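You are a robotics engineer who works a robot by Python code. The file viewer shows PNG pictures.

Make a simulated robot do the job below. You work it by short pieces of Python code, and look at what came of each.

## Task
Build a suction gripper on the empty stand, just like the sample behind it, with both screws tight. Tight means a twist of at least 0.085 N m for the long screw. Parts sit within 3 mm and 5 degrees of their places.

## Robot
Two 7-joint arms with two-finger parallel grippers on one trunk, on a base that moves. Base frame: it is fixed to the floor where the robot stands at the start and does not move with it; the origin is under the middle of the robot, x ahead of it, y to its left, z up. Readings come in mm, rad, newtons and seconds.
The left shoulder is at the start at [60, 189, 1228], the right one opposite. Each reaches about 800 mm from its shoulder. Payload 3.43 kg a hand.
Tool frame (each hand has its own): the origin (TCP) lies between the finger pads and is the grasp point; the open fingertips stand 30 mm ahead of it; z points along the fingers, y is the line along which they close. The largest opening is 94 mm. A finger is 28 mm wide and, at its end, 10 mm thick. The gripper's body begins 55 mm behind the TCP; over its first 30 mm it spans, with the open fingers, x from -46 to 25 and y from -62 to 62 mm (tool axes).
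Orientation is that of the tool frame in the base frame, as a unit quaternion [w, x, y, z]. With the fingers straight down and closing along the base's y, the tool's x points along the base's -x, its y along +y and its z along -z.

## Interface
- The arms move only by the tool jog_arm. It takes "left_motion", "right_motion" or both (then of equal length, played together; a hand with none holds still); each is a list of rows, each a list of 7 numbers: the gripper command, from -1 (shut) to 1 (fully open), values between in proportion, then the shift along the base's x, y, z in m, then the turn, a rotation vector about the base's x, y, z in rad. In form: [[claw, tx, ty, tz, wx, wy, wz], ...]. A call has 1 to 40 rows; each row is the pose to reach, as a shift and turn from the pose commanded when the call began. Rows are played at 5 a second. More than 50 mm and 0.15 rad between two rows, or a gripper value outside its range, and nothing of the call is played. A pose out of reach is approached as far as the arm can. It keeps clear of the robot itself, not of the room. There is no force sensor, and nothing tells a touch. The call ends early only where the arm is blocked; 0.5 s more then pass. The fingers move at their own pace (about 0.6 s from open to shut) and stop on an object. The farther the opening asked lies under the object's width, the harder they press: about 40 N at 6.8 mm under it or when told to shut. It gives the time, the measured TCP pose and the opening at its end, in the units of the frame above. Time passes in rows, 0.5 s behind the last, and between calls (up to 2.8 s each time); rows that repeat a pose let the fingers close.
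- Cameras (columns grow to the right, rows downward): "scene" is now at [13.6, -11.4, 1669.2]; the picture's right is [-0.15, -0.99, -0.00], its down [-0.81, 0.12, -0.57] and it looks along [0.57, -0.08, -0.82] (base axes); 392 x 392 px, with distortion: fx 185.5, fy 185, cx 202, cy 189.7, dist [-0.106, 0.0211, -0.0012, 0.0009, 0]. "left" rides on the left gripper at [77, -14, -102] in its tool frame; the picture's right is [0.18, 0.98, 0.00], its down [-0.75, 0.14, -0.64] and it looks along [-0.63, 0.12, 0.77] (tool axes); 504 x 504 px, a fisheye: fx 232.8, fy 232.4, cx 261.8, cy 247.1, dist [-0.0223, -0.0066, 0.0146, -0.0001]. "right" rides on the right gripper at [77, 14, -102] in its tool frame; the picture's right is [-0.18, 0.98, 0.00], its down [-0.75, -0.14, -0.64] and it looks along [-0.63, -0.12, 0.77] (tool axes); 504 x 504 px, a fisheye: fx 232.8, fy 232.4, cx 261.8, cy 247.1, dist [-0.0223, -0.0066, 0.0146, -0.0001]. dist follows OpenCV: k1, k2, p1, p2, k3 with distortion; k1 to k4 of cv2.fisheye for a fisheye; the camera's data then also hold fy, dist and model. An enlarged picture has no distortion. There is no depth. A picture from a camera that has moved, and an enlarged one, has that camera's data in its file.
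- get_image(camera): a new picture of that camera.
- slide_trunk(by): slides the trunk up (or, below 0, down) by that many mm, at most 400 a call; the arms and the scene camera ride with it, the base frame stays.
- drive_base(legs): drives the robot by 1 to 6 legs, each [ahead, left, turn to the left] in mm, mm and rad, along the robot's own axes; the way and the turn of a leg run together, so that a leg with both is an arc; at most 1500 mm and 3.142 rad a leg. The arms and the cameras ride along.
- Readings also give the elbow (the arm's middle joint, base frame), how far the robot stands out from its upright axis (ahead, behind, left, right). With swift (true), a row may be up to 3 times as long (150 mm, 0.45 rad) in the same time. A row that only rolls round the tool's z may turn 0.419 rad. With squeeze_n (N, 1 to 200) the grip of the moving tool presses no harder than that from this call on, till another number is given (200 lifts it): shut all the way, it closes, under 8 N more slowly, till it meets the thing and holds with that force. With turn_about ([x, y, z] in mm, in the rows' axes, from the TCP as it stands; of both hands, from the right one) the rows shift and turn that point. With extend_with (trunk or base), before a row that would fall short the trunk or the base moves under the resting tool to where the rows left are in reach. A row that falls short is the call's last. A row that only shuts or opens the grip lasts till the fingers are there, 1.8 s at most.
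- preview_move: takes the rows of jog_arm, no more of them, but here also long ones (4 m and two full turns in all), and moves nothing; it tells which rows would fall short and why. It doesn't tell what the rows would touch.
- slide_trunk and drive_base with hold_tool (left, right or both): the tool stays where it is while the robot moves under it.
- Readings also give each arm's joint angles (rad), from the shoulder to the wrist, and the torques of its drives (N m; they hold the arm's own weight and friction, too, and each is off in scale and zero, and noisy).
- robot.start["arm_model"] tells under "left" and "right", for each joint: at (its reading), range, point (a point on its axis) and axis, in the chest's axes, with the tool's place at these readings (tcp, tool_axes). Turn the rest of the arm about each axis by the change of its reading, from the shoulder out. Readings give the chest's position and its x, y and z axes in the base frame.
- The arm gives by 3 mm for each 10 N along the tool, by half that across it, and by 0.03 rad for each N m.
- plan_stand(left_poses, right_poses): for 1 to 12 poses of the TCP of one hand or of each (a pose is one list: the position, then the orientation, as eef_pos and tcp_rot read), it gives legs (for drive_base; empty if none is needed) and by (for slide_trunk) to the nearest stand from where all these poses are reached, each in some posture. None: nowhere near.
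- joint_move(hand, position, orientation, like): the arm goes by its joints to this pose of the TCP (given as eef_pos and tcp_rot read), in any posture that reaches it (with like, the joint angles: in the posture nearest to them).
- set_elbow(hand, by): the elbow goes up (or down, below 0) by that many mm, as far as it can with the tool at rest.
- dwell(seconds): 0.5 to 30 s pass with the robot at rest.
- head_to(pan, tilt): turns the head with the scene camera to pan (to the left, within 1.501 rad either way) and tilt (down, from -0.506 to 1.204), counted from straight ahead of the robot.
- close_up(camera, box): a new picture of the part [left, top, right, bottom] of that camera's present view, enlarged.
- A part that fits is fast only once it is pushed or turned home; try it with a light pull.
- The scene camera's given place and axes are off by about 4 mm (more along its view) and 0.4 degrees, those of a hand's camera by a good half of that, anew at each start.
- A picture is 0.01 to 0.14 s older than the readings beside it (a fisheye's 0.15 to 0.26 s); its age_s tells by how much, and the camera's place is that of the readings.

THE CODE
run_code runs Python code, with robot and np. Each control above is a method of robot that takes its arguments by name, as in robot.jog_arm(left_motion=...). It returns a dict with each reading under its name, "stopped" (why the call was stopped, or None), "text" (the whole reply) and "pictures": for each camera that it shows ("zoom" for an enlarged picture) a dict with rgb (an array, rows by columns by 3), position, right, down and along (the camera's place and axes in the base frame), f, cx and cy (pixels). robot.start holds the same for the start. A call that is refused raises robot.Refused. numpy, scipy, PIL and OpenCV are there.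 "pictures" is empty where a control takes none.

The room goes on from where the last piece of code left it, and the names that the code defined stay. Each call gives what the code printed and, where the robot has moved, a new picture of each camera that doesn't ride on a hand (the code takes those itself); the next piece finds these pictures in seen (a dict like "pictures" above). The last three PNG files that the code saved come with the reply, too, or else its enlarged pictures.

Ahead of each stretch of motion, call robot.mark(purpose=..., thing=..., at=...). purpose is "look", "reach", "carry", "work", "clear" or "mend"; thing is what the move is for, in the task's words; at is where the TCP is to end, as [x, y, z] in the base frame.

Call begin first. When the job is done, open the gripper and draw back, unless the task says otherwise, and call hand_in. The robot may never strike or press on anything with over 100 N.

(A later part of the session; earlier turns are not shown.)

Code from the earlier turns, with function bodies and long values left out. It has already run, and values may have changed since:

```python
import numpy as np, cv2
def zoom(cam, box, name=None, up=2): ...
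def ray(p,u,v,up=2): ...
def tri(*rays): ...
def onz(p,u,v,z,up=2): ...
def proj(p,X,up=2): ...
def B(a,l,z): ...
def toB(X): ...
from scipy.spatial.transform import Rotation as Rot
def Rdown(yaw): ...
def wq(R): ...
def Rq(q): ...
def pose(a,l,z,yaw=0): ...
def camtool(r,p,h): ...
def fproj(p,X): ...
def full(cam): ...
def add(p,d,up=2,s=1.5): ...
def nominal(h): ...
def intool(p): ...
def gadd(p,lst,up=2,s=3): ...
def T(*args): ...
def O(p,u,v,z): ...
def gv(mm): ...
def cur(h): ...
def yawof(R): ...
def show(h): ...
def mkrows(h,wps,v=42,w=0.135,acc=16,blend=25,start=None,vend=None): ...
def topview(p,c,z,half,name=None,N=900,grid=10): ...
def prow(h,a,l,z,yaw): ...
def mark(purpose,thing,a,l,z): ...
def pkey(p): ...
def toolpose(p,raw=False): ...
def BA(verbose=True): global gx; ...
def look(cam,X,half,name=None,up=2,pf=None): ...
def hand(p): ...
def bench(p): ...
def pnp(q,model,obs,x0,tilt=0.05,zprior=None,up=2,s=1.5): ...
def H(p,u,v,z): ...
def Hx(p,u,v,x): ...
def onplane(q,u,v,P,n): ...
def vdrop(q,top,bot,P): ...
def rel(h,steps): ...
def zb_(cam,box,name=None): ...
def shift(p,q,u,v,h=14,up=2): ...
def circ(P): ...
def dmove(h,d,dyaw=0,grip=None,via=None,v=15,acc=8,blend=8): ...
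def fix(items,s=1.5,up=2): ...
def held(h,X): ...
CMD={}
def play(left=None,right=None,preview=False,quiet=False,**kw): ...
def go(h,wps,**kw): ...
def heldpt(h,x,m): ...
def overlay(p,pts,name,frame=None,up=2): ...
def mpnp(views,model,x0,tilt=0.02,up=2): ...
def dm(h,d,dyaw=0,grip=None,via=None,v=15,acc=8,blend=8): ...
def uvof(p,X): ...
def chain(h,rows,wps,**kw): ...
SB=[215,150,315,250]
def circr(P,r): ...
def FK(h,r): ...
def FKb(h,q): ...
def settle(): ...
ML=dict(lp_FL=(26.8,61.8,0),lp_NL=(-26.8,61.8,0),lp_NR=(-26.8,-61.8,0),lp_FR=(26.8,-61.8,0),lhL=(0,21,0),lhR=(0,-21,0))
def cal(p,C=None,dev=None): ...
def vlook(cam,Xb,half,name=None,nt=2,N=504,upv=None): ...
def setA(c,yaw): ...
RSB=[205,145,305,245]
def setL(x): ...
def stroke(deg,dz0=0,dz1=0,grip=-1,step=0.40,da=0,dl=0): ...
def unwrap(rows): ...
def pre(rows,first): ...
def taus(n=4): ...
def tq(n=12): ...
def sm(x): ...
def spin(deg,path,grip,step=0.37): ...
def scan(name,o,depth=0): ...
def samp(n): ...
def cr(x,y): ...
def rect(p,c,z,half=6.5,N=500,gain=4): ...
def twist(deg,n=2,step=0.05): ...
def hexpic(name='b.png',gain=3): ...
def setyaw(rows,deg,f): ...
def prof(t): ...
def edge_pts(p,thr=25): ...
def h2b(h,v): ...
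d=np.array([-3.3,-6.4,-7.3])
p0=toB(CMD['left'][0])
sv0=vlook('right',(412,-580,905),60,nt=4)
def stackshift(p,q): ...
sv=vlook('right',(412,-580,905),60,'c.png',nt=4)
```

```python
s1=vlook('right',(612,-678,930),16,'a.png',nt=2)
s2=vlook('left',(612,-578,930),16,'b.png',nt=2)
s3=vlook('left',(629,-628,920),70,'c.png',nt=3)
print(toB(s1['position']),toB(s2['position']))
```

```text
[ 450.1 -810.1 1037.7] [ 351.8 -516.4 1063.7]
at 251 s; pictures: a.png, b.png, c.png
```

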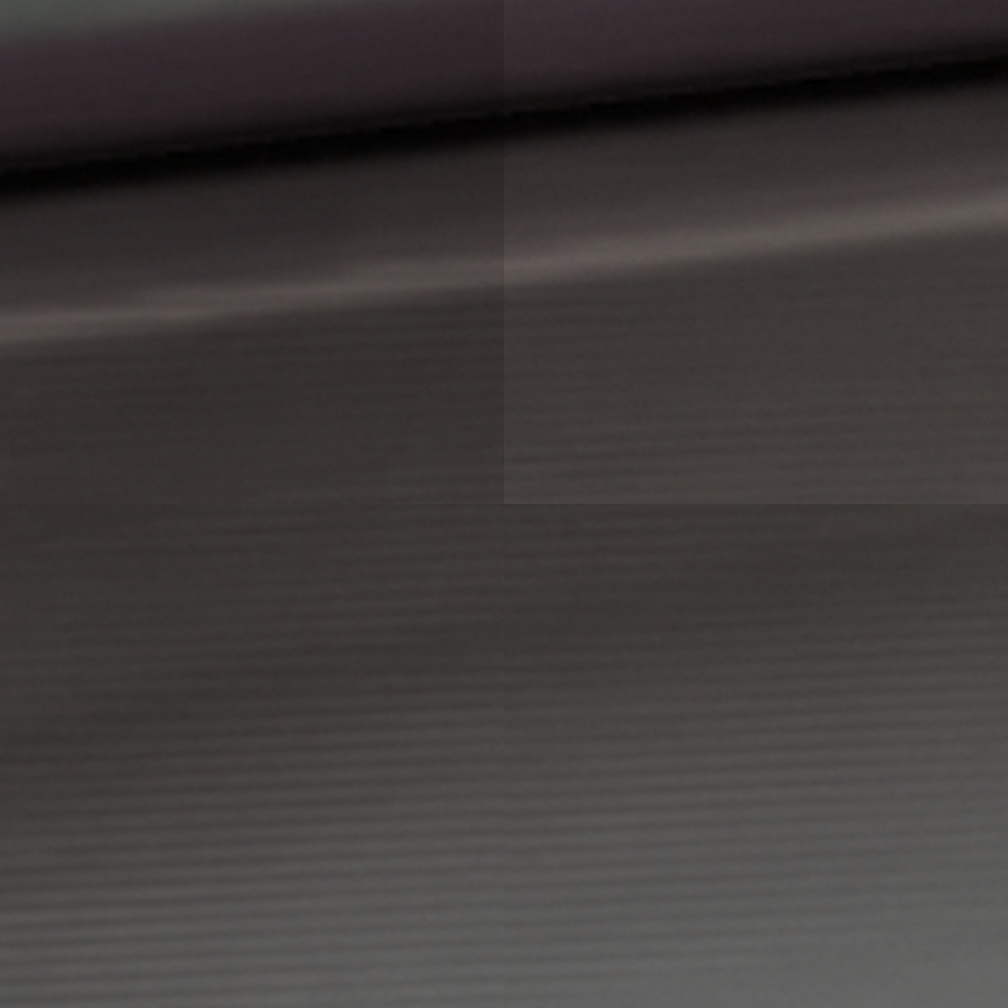

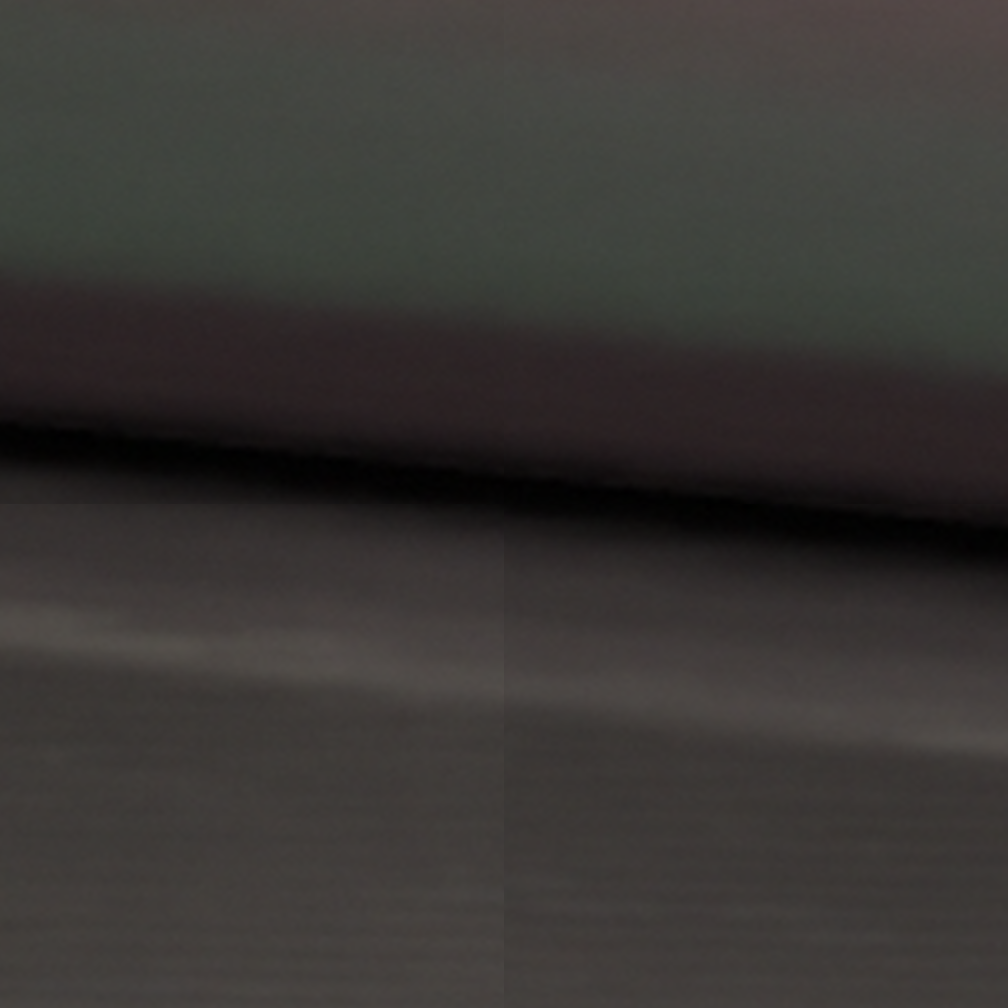

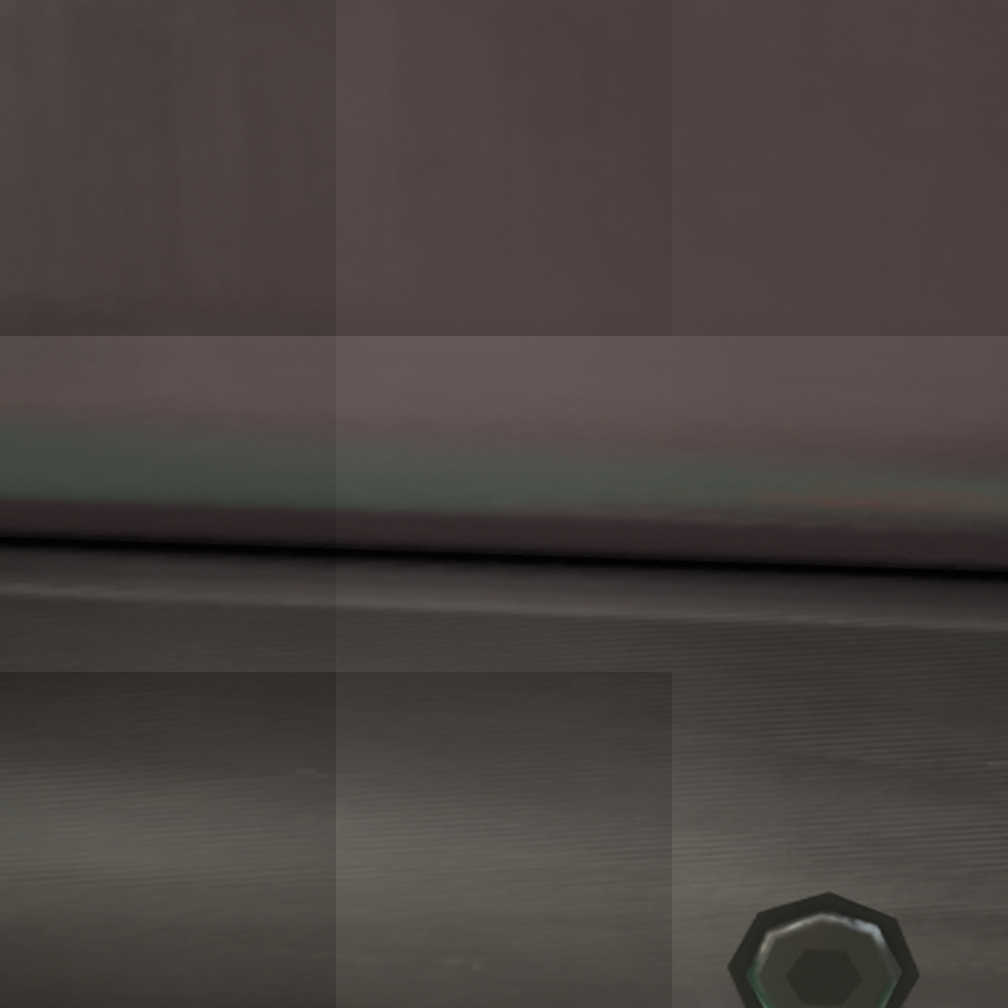

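```python
mark('work','suction cup: light pull to check it',426.9,-538.4,961)
play(left=rel('left',[(-1,0,0.1,1.8),(-1,0,0.2,3.3),(-1,0,0.2,4.2)])); settle(); show('left')
sv2=vlook('right',(426.6,-538.5,930),16,'b.png',nt=2)
sv=vlook('right',(412,-580,905),60,'c.png',nt=4)
stackshift(sv0,sv)
```

```text
3 rows, t 251.6 stopped None
left TCP(bench) [426.87, -537.26, 961.14] yaw -25.69 tilt mrad [-4.4, 1.4] gap 17.3 read [ 426.6 -538.7  958.9] q [-0.545, 0.881, 0.255, 1.957, 0.014, 0.052, 0.066] tau [-0.57, -13.9, -6.9, -0.44, -0.01, -0.09, 0.02]
   meas-cmd [ 0.2  1.  -1.3] [ 0.6 -0.1 -1.5]
left TCP(bench) [426.84, -537.33, 961.15] yaw -25.70 tilt mrad [-4.2, 1.7] gap 17.3 read [ 426.5 -538.8  958.9] q [-0.545, 0.881, 0.255, 1.957, 0.009, 0.051, 0.072] tau [-0.29, -12.97, -6.89, -0.82, 0.05, -0.04, -0.08]
{'NRcorner': [-1.43, 2.26, 0.99], 'nFR': [-1.24, 2.27, 0.99], 'nNL': [-0.01, 0.17, 1.0], 'headR': [-1.03, 1.45, 0.96], 'rivet': [0.12, -0.07, 1.0], 'aNR': [-0.57, 1.03, 0.98]}
at 252 s; pictures: scene, b.png, c.png
```

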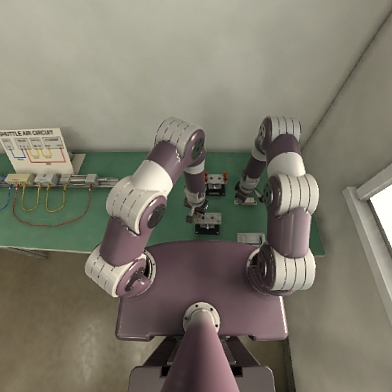

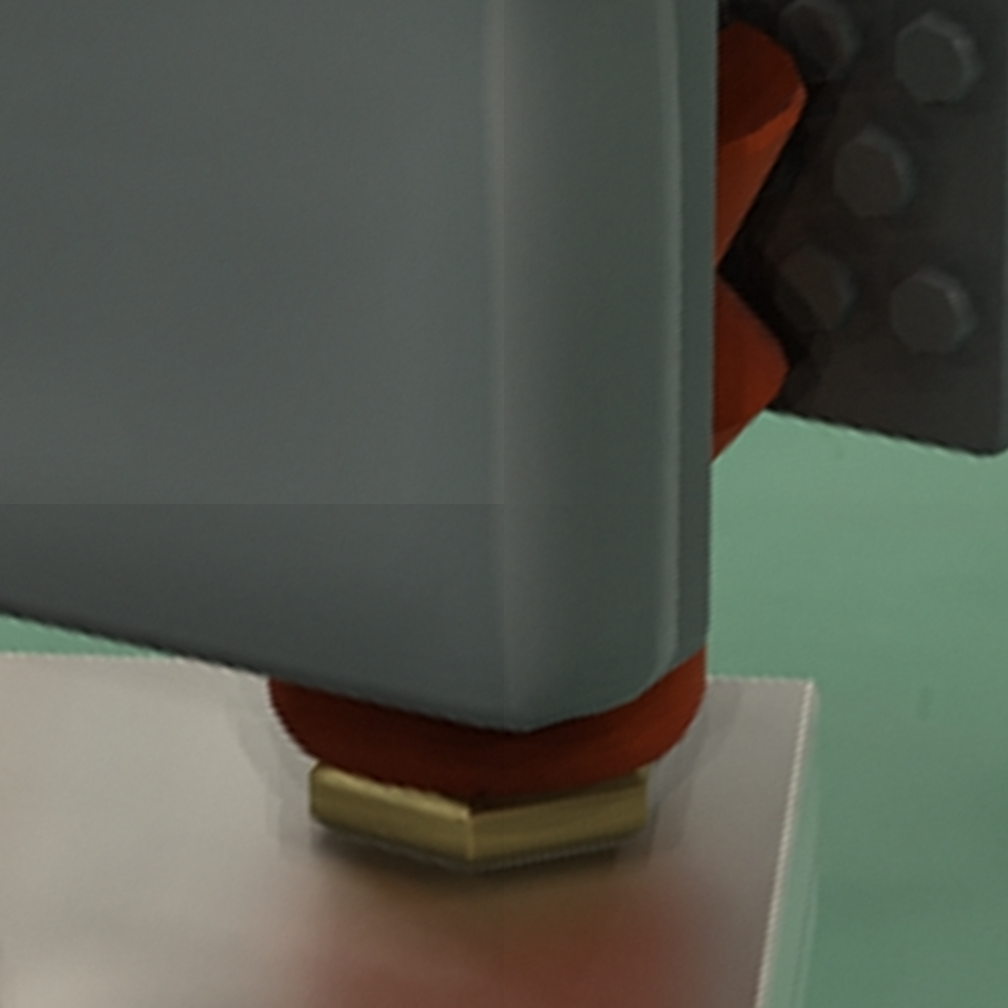

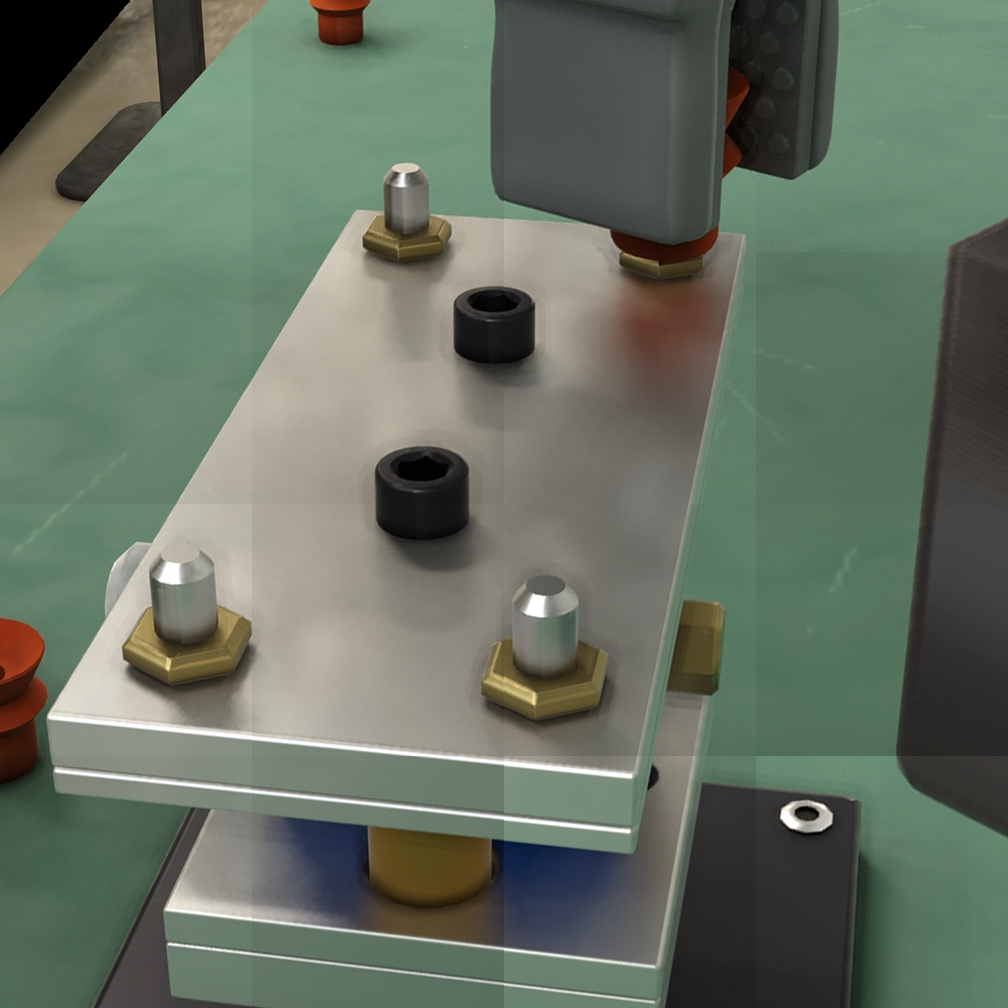

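```python
play(left=rel('left',[(-1,0,0,0.8),(-1,0,0,1.4)])); settle(); show('left')
sv2=vlook('right',(426.6,-538.5,930),16,'b.png',nt=2)
sv=vlook('right',(412,-580,905),60,'c.png',nt=4)
stackshift(sv0,sv)
```

```text
2 rows, t 252.6 stopped None
left TCP(bench) [426.77, -537.29, 961.26] yaw -25.70 tilt mrad [-4.0, 1.8] gap 17.3 read [ 426.5 -538.6  959. ] q [-0.545, 0.881, 0.255, 1.958, 0.009, 0.051, 0.072] tau [1.29, -14.38, -7.06, -0.26, -0.21, 0.05, 0.06]
   meas-cmd [ 0.   0.7 -2.2] [ 0.8 -0.5 -1.3]
left TCP(bench) [426.78, -537.22, 961.25] yaw -25.67 tilt mrad [-4.0, 2.1] gap 17.3 read [ 426.5 -538.7  959. ] q [-0.545, 0.881, 0.255, 1.958, 0.007, 0.049, 0.073] tau [0.47, -13.73, -7.12, -0.27, -0.16, 0.08, -0.02]
{'NRcorner': [0.22, 1.75, 1.0], 'nFR': [0.81, 1.43, 0.99], 'nNL': [-0.78, -0.21, 0.97], 'headR': [-0.84, 0.58, 0.96], 'rivet': [0.01, 0.7, 0.97], 'aNR': [0.3, 0.55, 0.99]}
at 253 s; pictures: scene, b.png, c.png
```

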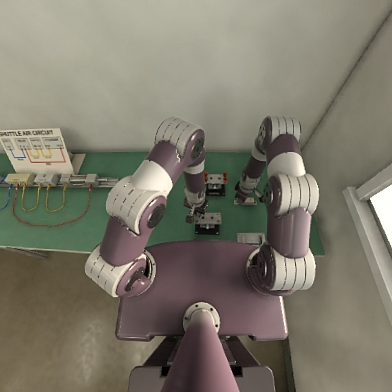

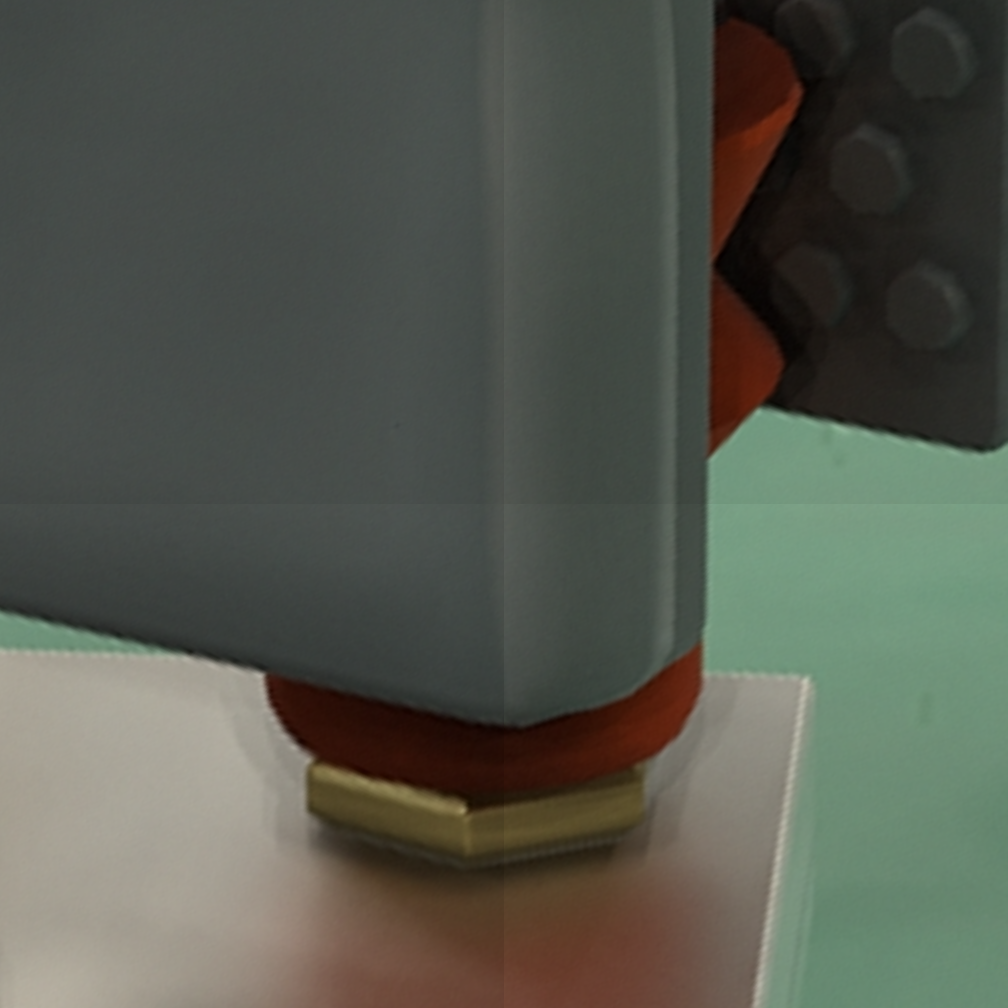

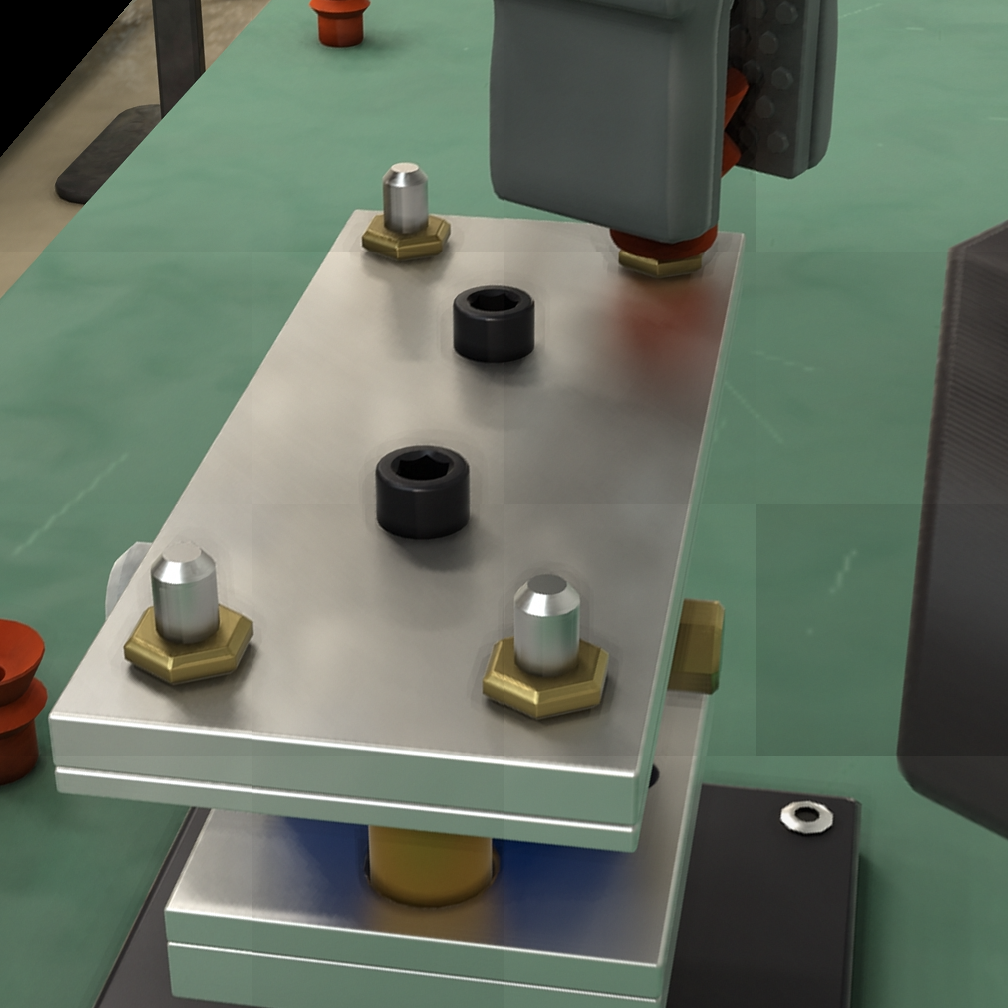

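```python
pA=look('scene',B(287,-150,835),150,'a.png')
pA2=vlook('right',(287,-150,832),25,'b.png',nt=2)
pD=vlook('right',(319,-529,832),25,'c.png',nt=2)
```

```text
at 253 s; pictures: a.png, b.png, c.png
```

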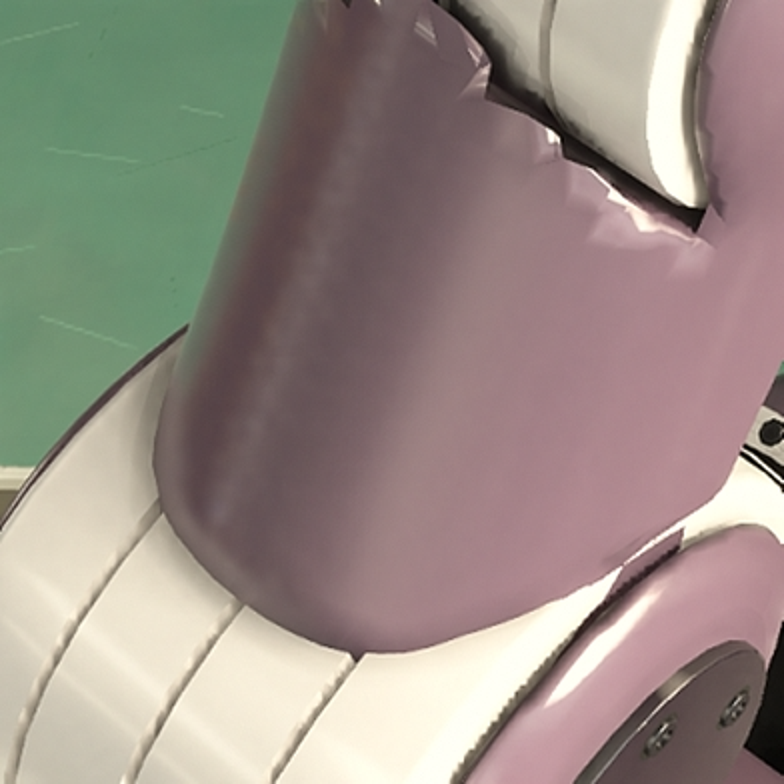

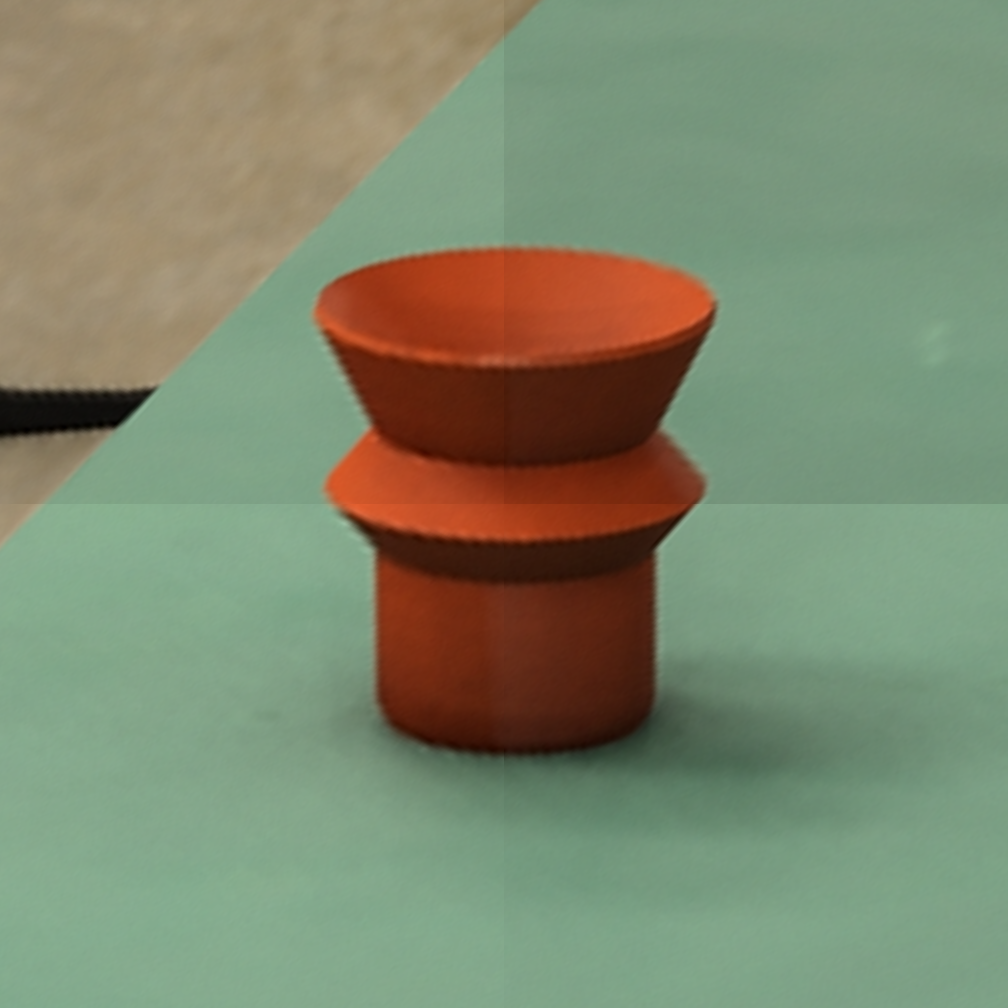

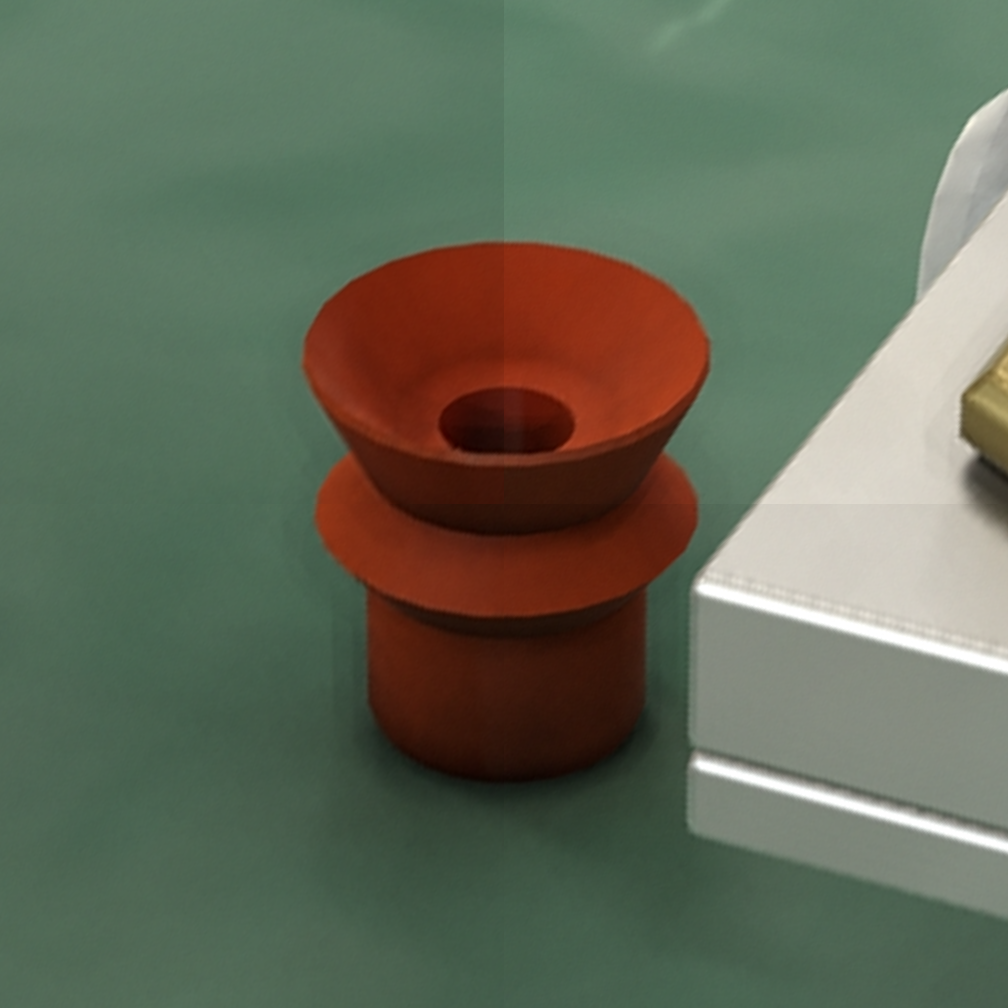

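```python
print(O(pA2,516,304,842.3),O(pD,506,353,842.3))
mark('clear','suction cup: let go of it',426.9,-538.4,985)
play(left=rel('left',[(-1,0,0,-1.0),(-1,0,0,-1.8),(gv(27),0,0,-1.8)]),quiet=True)
p0=toB(CMD['left'][0])
ll=go('left',[((p0[0],p0[1],990),None,None,12),((400,-470,992),None,gv(32)),((300,-180,950),None,gv(36)),((287.5,-149.5,897),None,gv(36),25)],v=44,acc=11,blend=25)
rr=go('right',[((490,-735,978),50,None),((430,-645,978),27,None),((426.5,-638.2,970.5),25,None,8)],v=28,acc=8,blend=20)
rr=[[-1.,0,0,0,0,0,0]]*(len(ll)-len(rr))+rr; print(len(ll),len(rr))
play(left=ll,right=rr,preview=True)
mark('carry','suction cup: over the far right nipple (right hand), while the left reaches for the next cup',426.5,-638.2,970.5)
play(left=ll,right=rr); settle(); show('left'); show('right')
lb=zb_('left',[215,130,315,230],'a.png')
rb=zb_('right',[165,105,325,265],'b.png')
sv=vlook('left',(412,-600,925),60,'c.png',nt=3)
```

```text
[ 287.6 -149.9  842.3] [ 320.1 -531.1  842.3]
17 17
17 rows; every row is in reach
17 rows, t 258.7 stopped None
left TCP(bench) [287.16, -149.34, 896.74] yaw -25.73 tilt mrad [-5.4, -2.1] gap 35.4 read [ 287.5 -150.4  896.7] q [0.969, 0.988, 0.424, 1.967, 0.009, -0.236, -1.447] tau [0.45, -11.58, -5.44, 0.69, -0.06, 0.09, 0.04]
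right TCP(bench) [429.34, -637.01, 970.06] yaw 24.83 tilt mrad [1.6, 1.8] gap 17.3 read [ 427.9 -637.8  970.6] q [-0.363, 0.71, 0.461, 1.96, 0.14, 0.007, -0.195] tau [-0.93, -10.67, -5.99, -0.8, 0.0, -0.2, 0.14]
   meas-cmd [-0.3  0.2 -0.3] [-3.7  0.6 -2.3]
   meas-cmd [ 2.8  1.2 -0.4] [ 1.8 -1.6 -3. ]
left TCP(bench) [287.18, -149.12, 896.76] yaw -25.73 tilt mrad [-5.1, -2.1] gap 35.4 read [ 287.5 -150.1  896.6] q [0.97, 0.988, 0.424, 1.967, 0.009, -0.236, -1.445] tau [-0.11, -11.9, -5.21, 1.07, -0.04, 0.04, -0.03]
right TCP(bench) [429.21, -637.07, 970.06] yaw 24.84 tilt mrad [1.7, 1.6] gap 17.3 read [ 427.8 -637.9  970.6] q [-0.363, 0.712, 0.461, 1.962, 0.14, 0.007, -0.195] tau [-0.91, -11.53, -5.82, -0.98, 0.07, -0.08, 0.12]
at 259 s; pictures: scene, a.png, b.png, c.png
```

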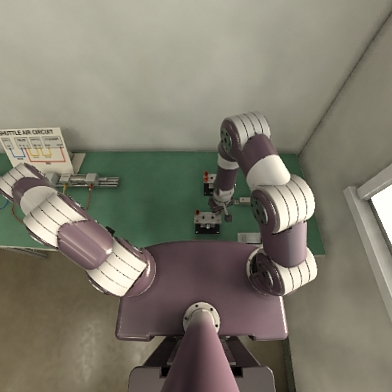

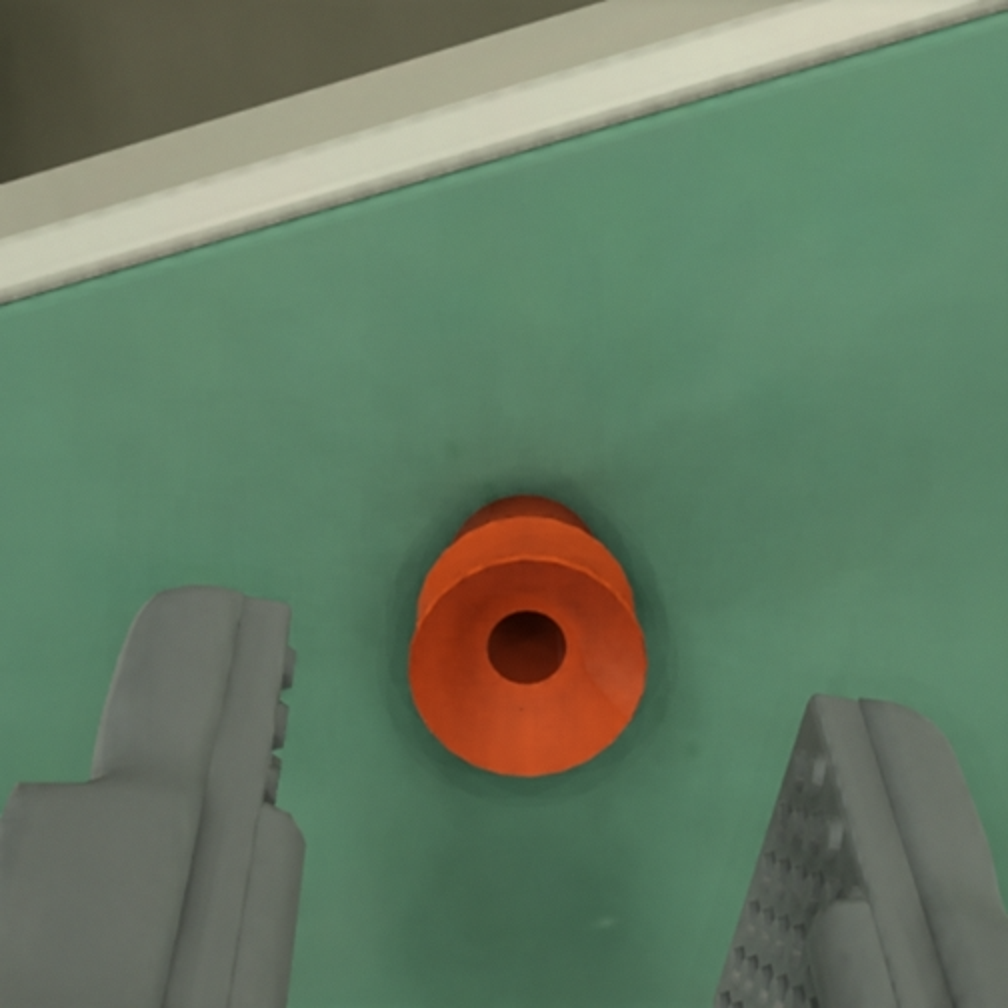

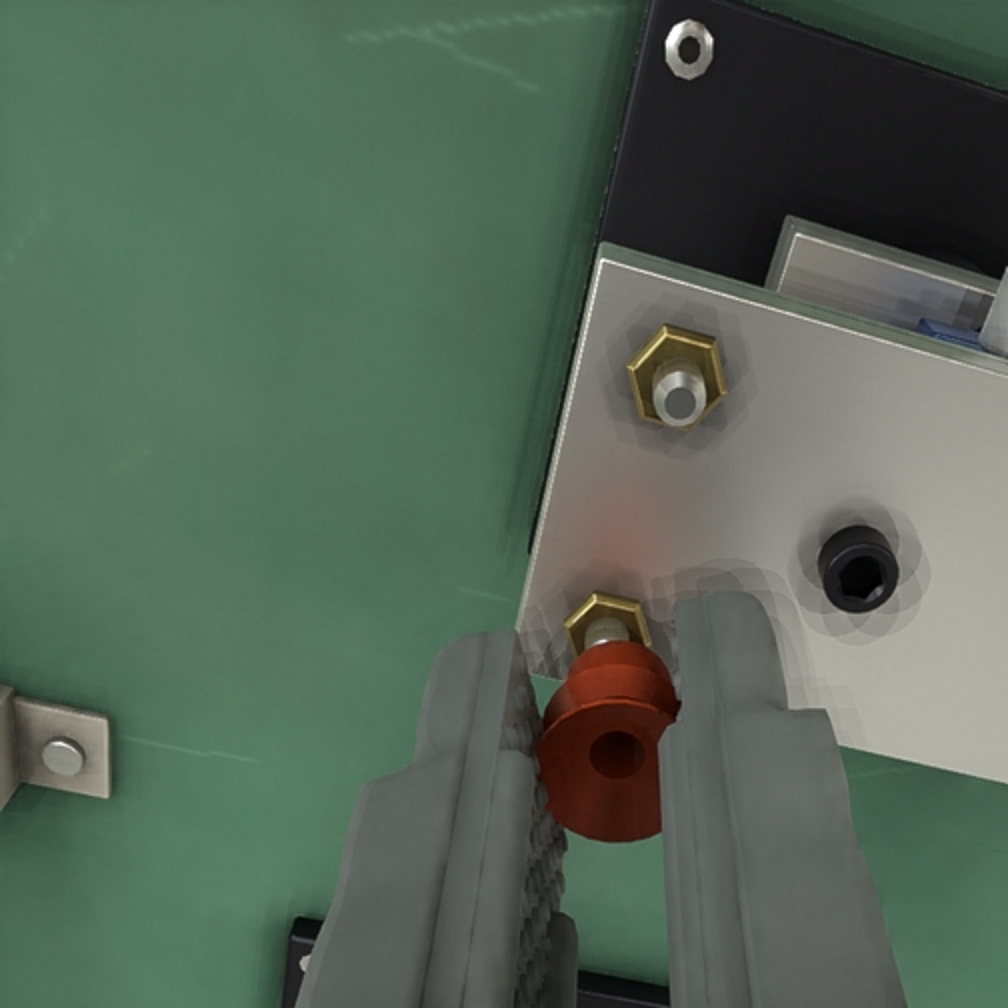

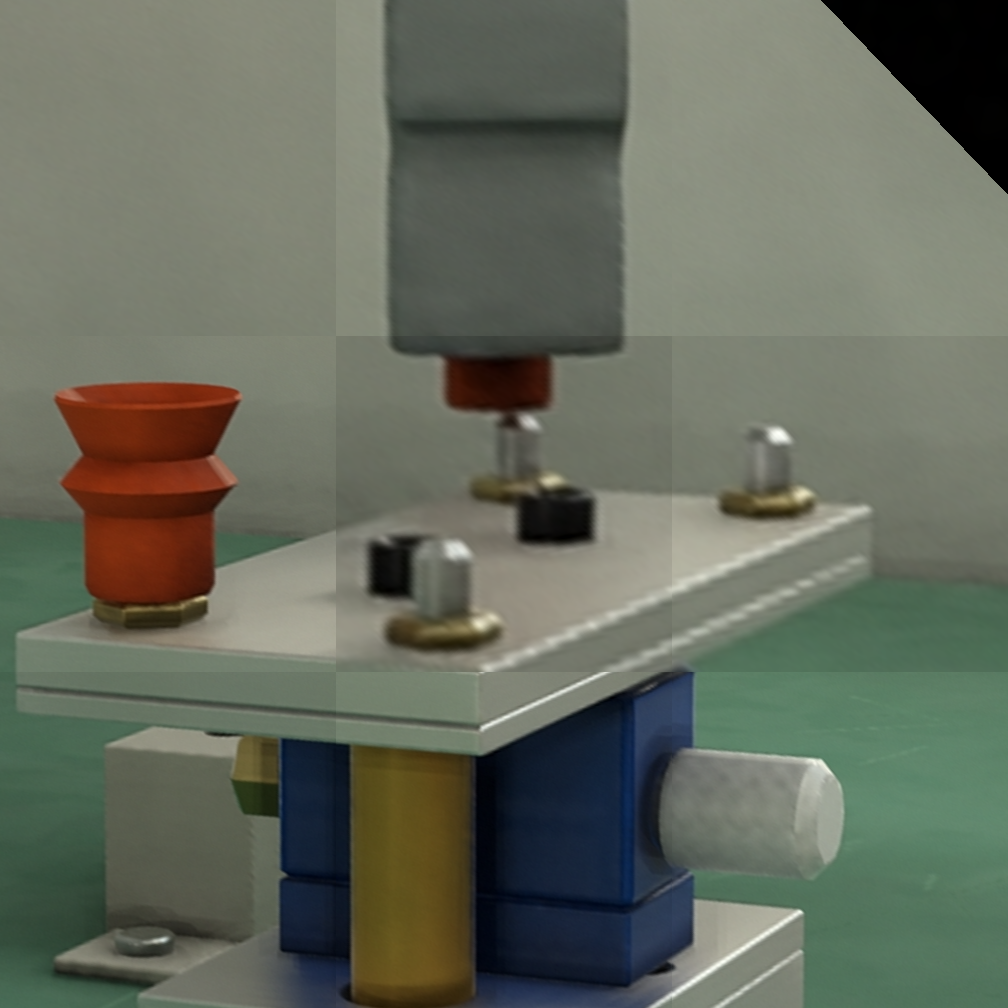

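```python
a1=vlook('left',(426.6,-538.5,931),16,'a.png',nt=1)
a2=vlook('left',(646,-578,931),16,'b.png',nt=1)
a3=vlook('left',(426.6,-638.3,931),16,'c.png',nt=1)
xh=pnp(hand(rb),ML,{'lp_NR':(602,260),'nNR':(680,403)},(5,55,-51,-24.8),tilt=0.003,zprior=(-50.8,0.5))
print('nFR hand',xh[:3]+Rot.from_rotvec([0,0,xh[5]]).apply(ML['nFR']))
print('rim A',[circ([H(lb,u,v,z) for u,v in [(408,668),(440,588),(527,558),(612,588),(647,668),(612,745),(528,777),(440,742)]]) for z in (-53.5,-54.5,-55.5)])
```

```text
pos [3.67, 51.72, -50.91] rx,ry,yaw deg [0.02, -0.02, -24.91] sd [0.67, 0.68, 0.48] [0.17, 0.17, 0.88] rms px 0.6
nFR hand [ -2.   -0.8 -39.9]
rim A [[-0.5, 1.12, 9.95, 0.12], [-0.01, 1.24, 10.01, 0.12], [0.47, 1.36, 10.07, 0.12]]
at 259 s; pictures: a.png, b.png, c.png
```

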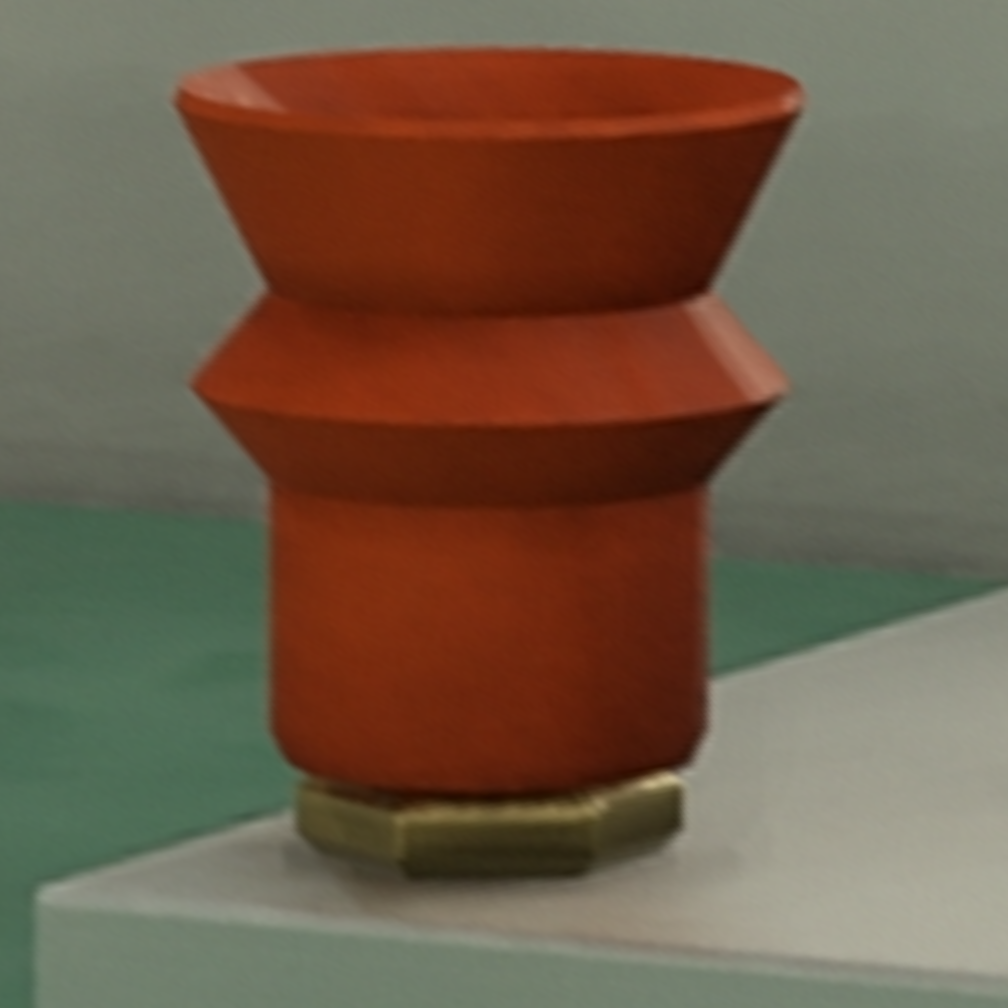

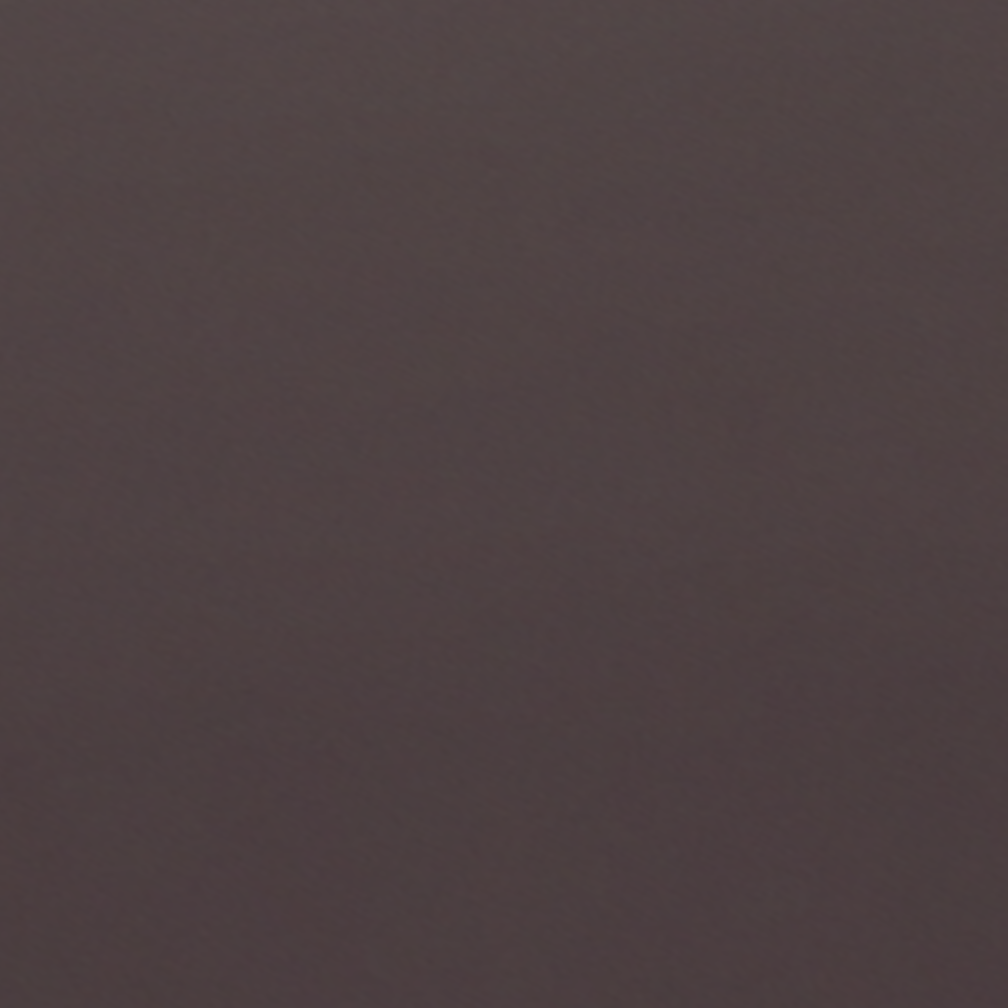

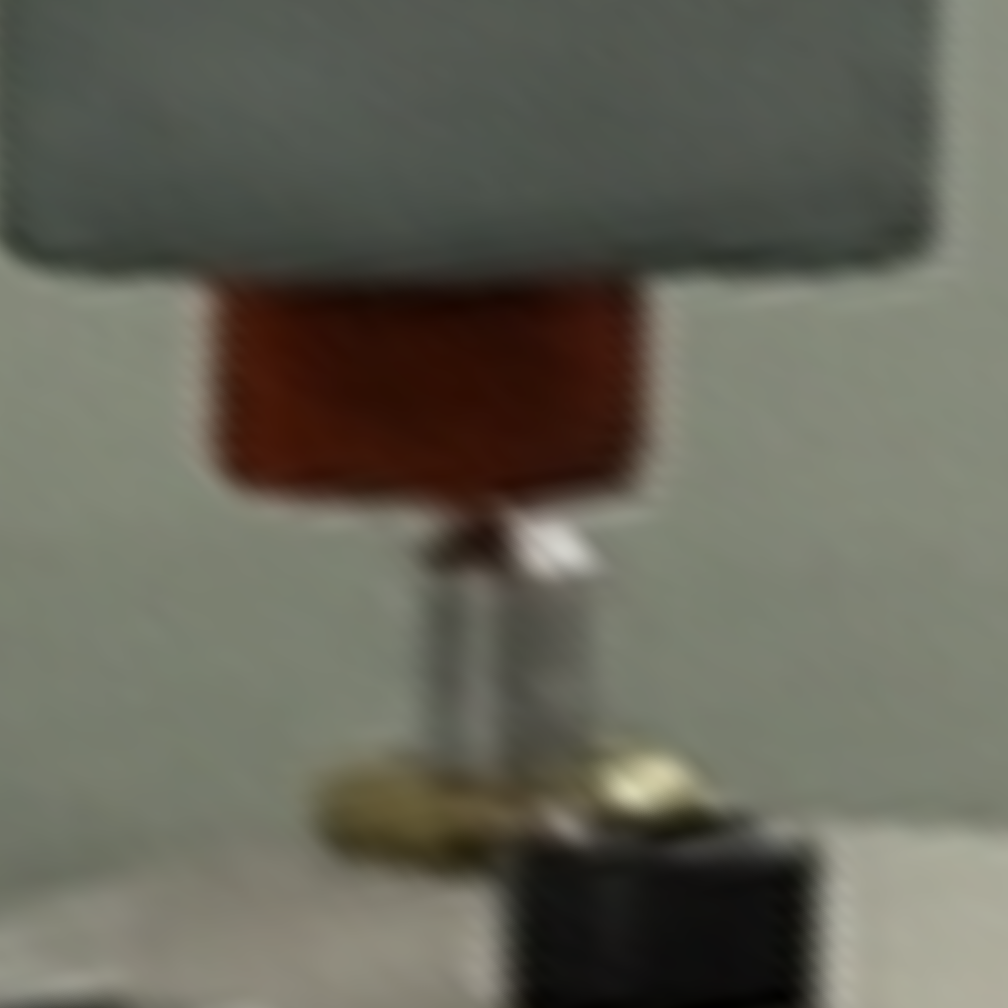

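```python
dR=h2b('right',np.array([-2.5,-1.1,0])); print(dR)
dL=h2b('left',np.array([-0.3,1.15,0]))+[0,0,-(54.2-15.6)]; print(dL)
p0=toB(CMD['left'][0]); t=p0+dL
ll=go('left',[((t[0],t[1],t[2]+18),None,gv(32)),(tuple(t),None,gv(30),9)],v=16,acc=8,blend=8)
last=ll[-1]; ll+=[last,[-1.]+last[1:],[-1.]+last[1:],[-1.]+last[1:],[-1.]+last[1:]]
rr=rel('right',[(-1,dR[0]*.4,dR[1]*.4,0),(-1,dR[0]*.9,dR[1]*.9,0),(-1,dR[0],dR[1],-0.3),(-1,dR[0],dR[1],-1.0),(-1,dR[0],dR[1],-2.0),(-1,dR[0],dR[1],-3.0),(-1,dR[0],dR[1],-3.6)])
mark('reach','suction cup (left hand), while the right sets its cup on the nipple',*t)
play(left=ll,right=rr); settle(); show('left'); show('right')
lb2=zb_('left',[240,190,290,240],'a.png')
rb=zb_('right',RSB,'b.png')
a3=vlook('left',(426.6,-638.3,931),16,'c.png',nt=1)
```

```text
[-1.8 -2.   0. ]
[  0.2   1.2 -38.6]
11 rows, t 261.9 stopped None
left TCP(bench) [286.55, -147.78, 856.95] yaw -25.67 tilt mrad [-1.7, -3.8] gap 17.8 read [ 286.4 -150.   858. ] q [0.981, 1.114, 0.436, 1.854, -0.005, -0.26, -1.442] tau [-0.13, -12.18, -5.24, 1.08, -0.04, 0.01, 0.0]
right TCP(bench) [426.57, -640.33, 967.56] yaw 24.92 tilt mrad [0.4, -3.6] gap 17.3 read [ 425.3 -641.   965. ] q [-0.358, 0.714, 0.469, 1.965, 0.12, -0.007, -0.182] tau [-1.0, -10.96, -5.79, -0.7, 0.06, -0.15, 0.14]
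   meas-cmd [-1.1  0.5 -1.4] [-4.5 -3.2 -0.7]
   meas-cmd [ 1.2 -0.4  0.8] [-4.  -0.  -0.7]
left TCP(bench) [286.55, -147.78, 856.95] yaw -25.67 tilt mrad [-1.7, -3.8] gap 17.8 read [ 286.5 -150.   858. ] q [0.981, 1.114, 0.436, 1.854, -0.005, -0.26, -1.442] tau [0.36, -12.35, -4.86, 1.13, -0.03, -0.01, -0.02]
right TCP(bench) [426.49, -640.29, 967.57] yaw 24.92 tilt mrad [0.5, -3.5] gap 17.3 read [ 425.1 -641.1  965. ] q [-0.358, 0.714, 0.469, 1.965, 0.12, -0.007, -0.182] tau [-0.86, -11.2, -5.75, -0.8, 0.04, -0.13, 0.13]
at 262 s; pictures: scene, a.png, b.png, c.png
```

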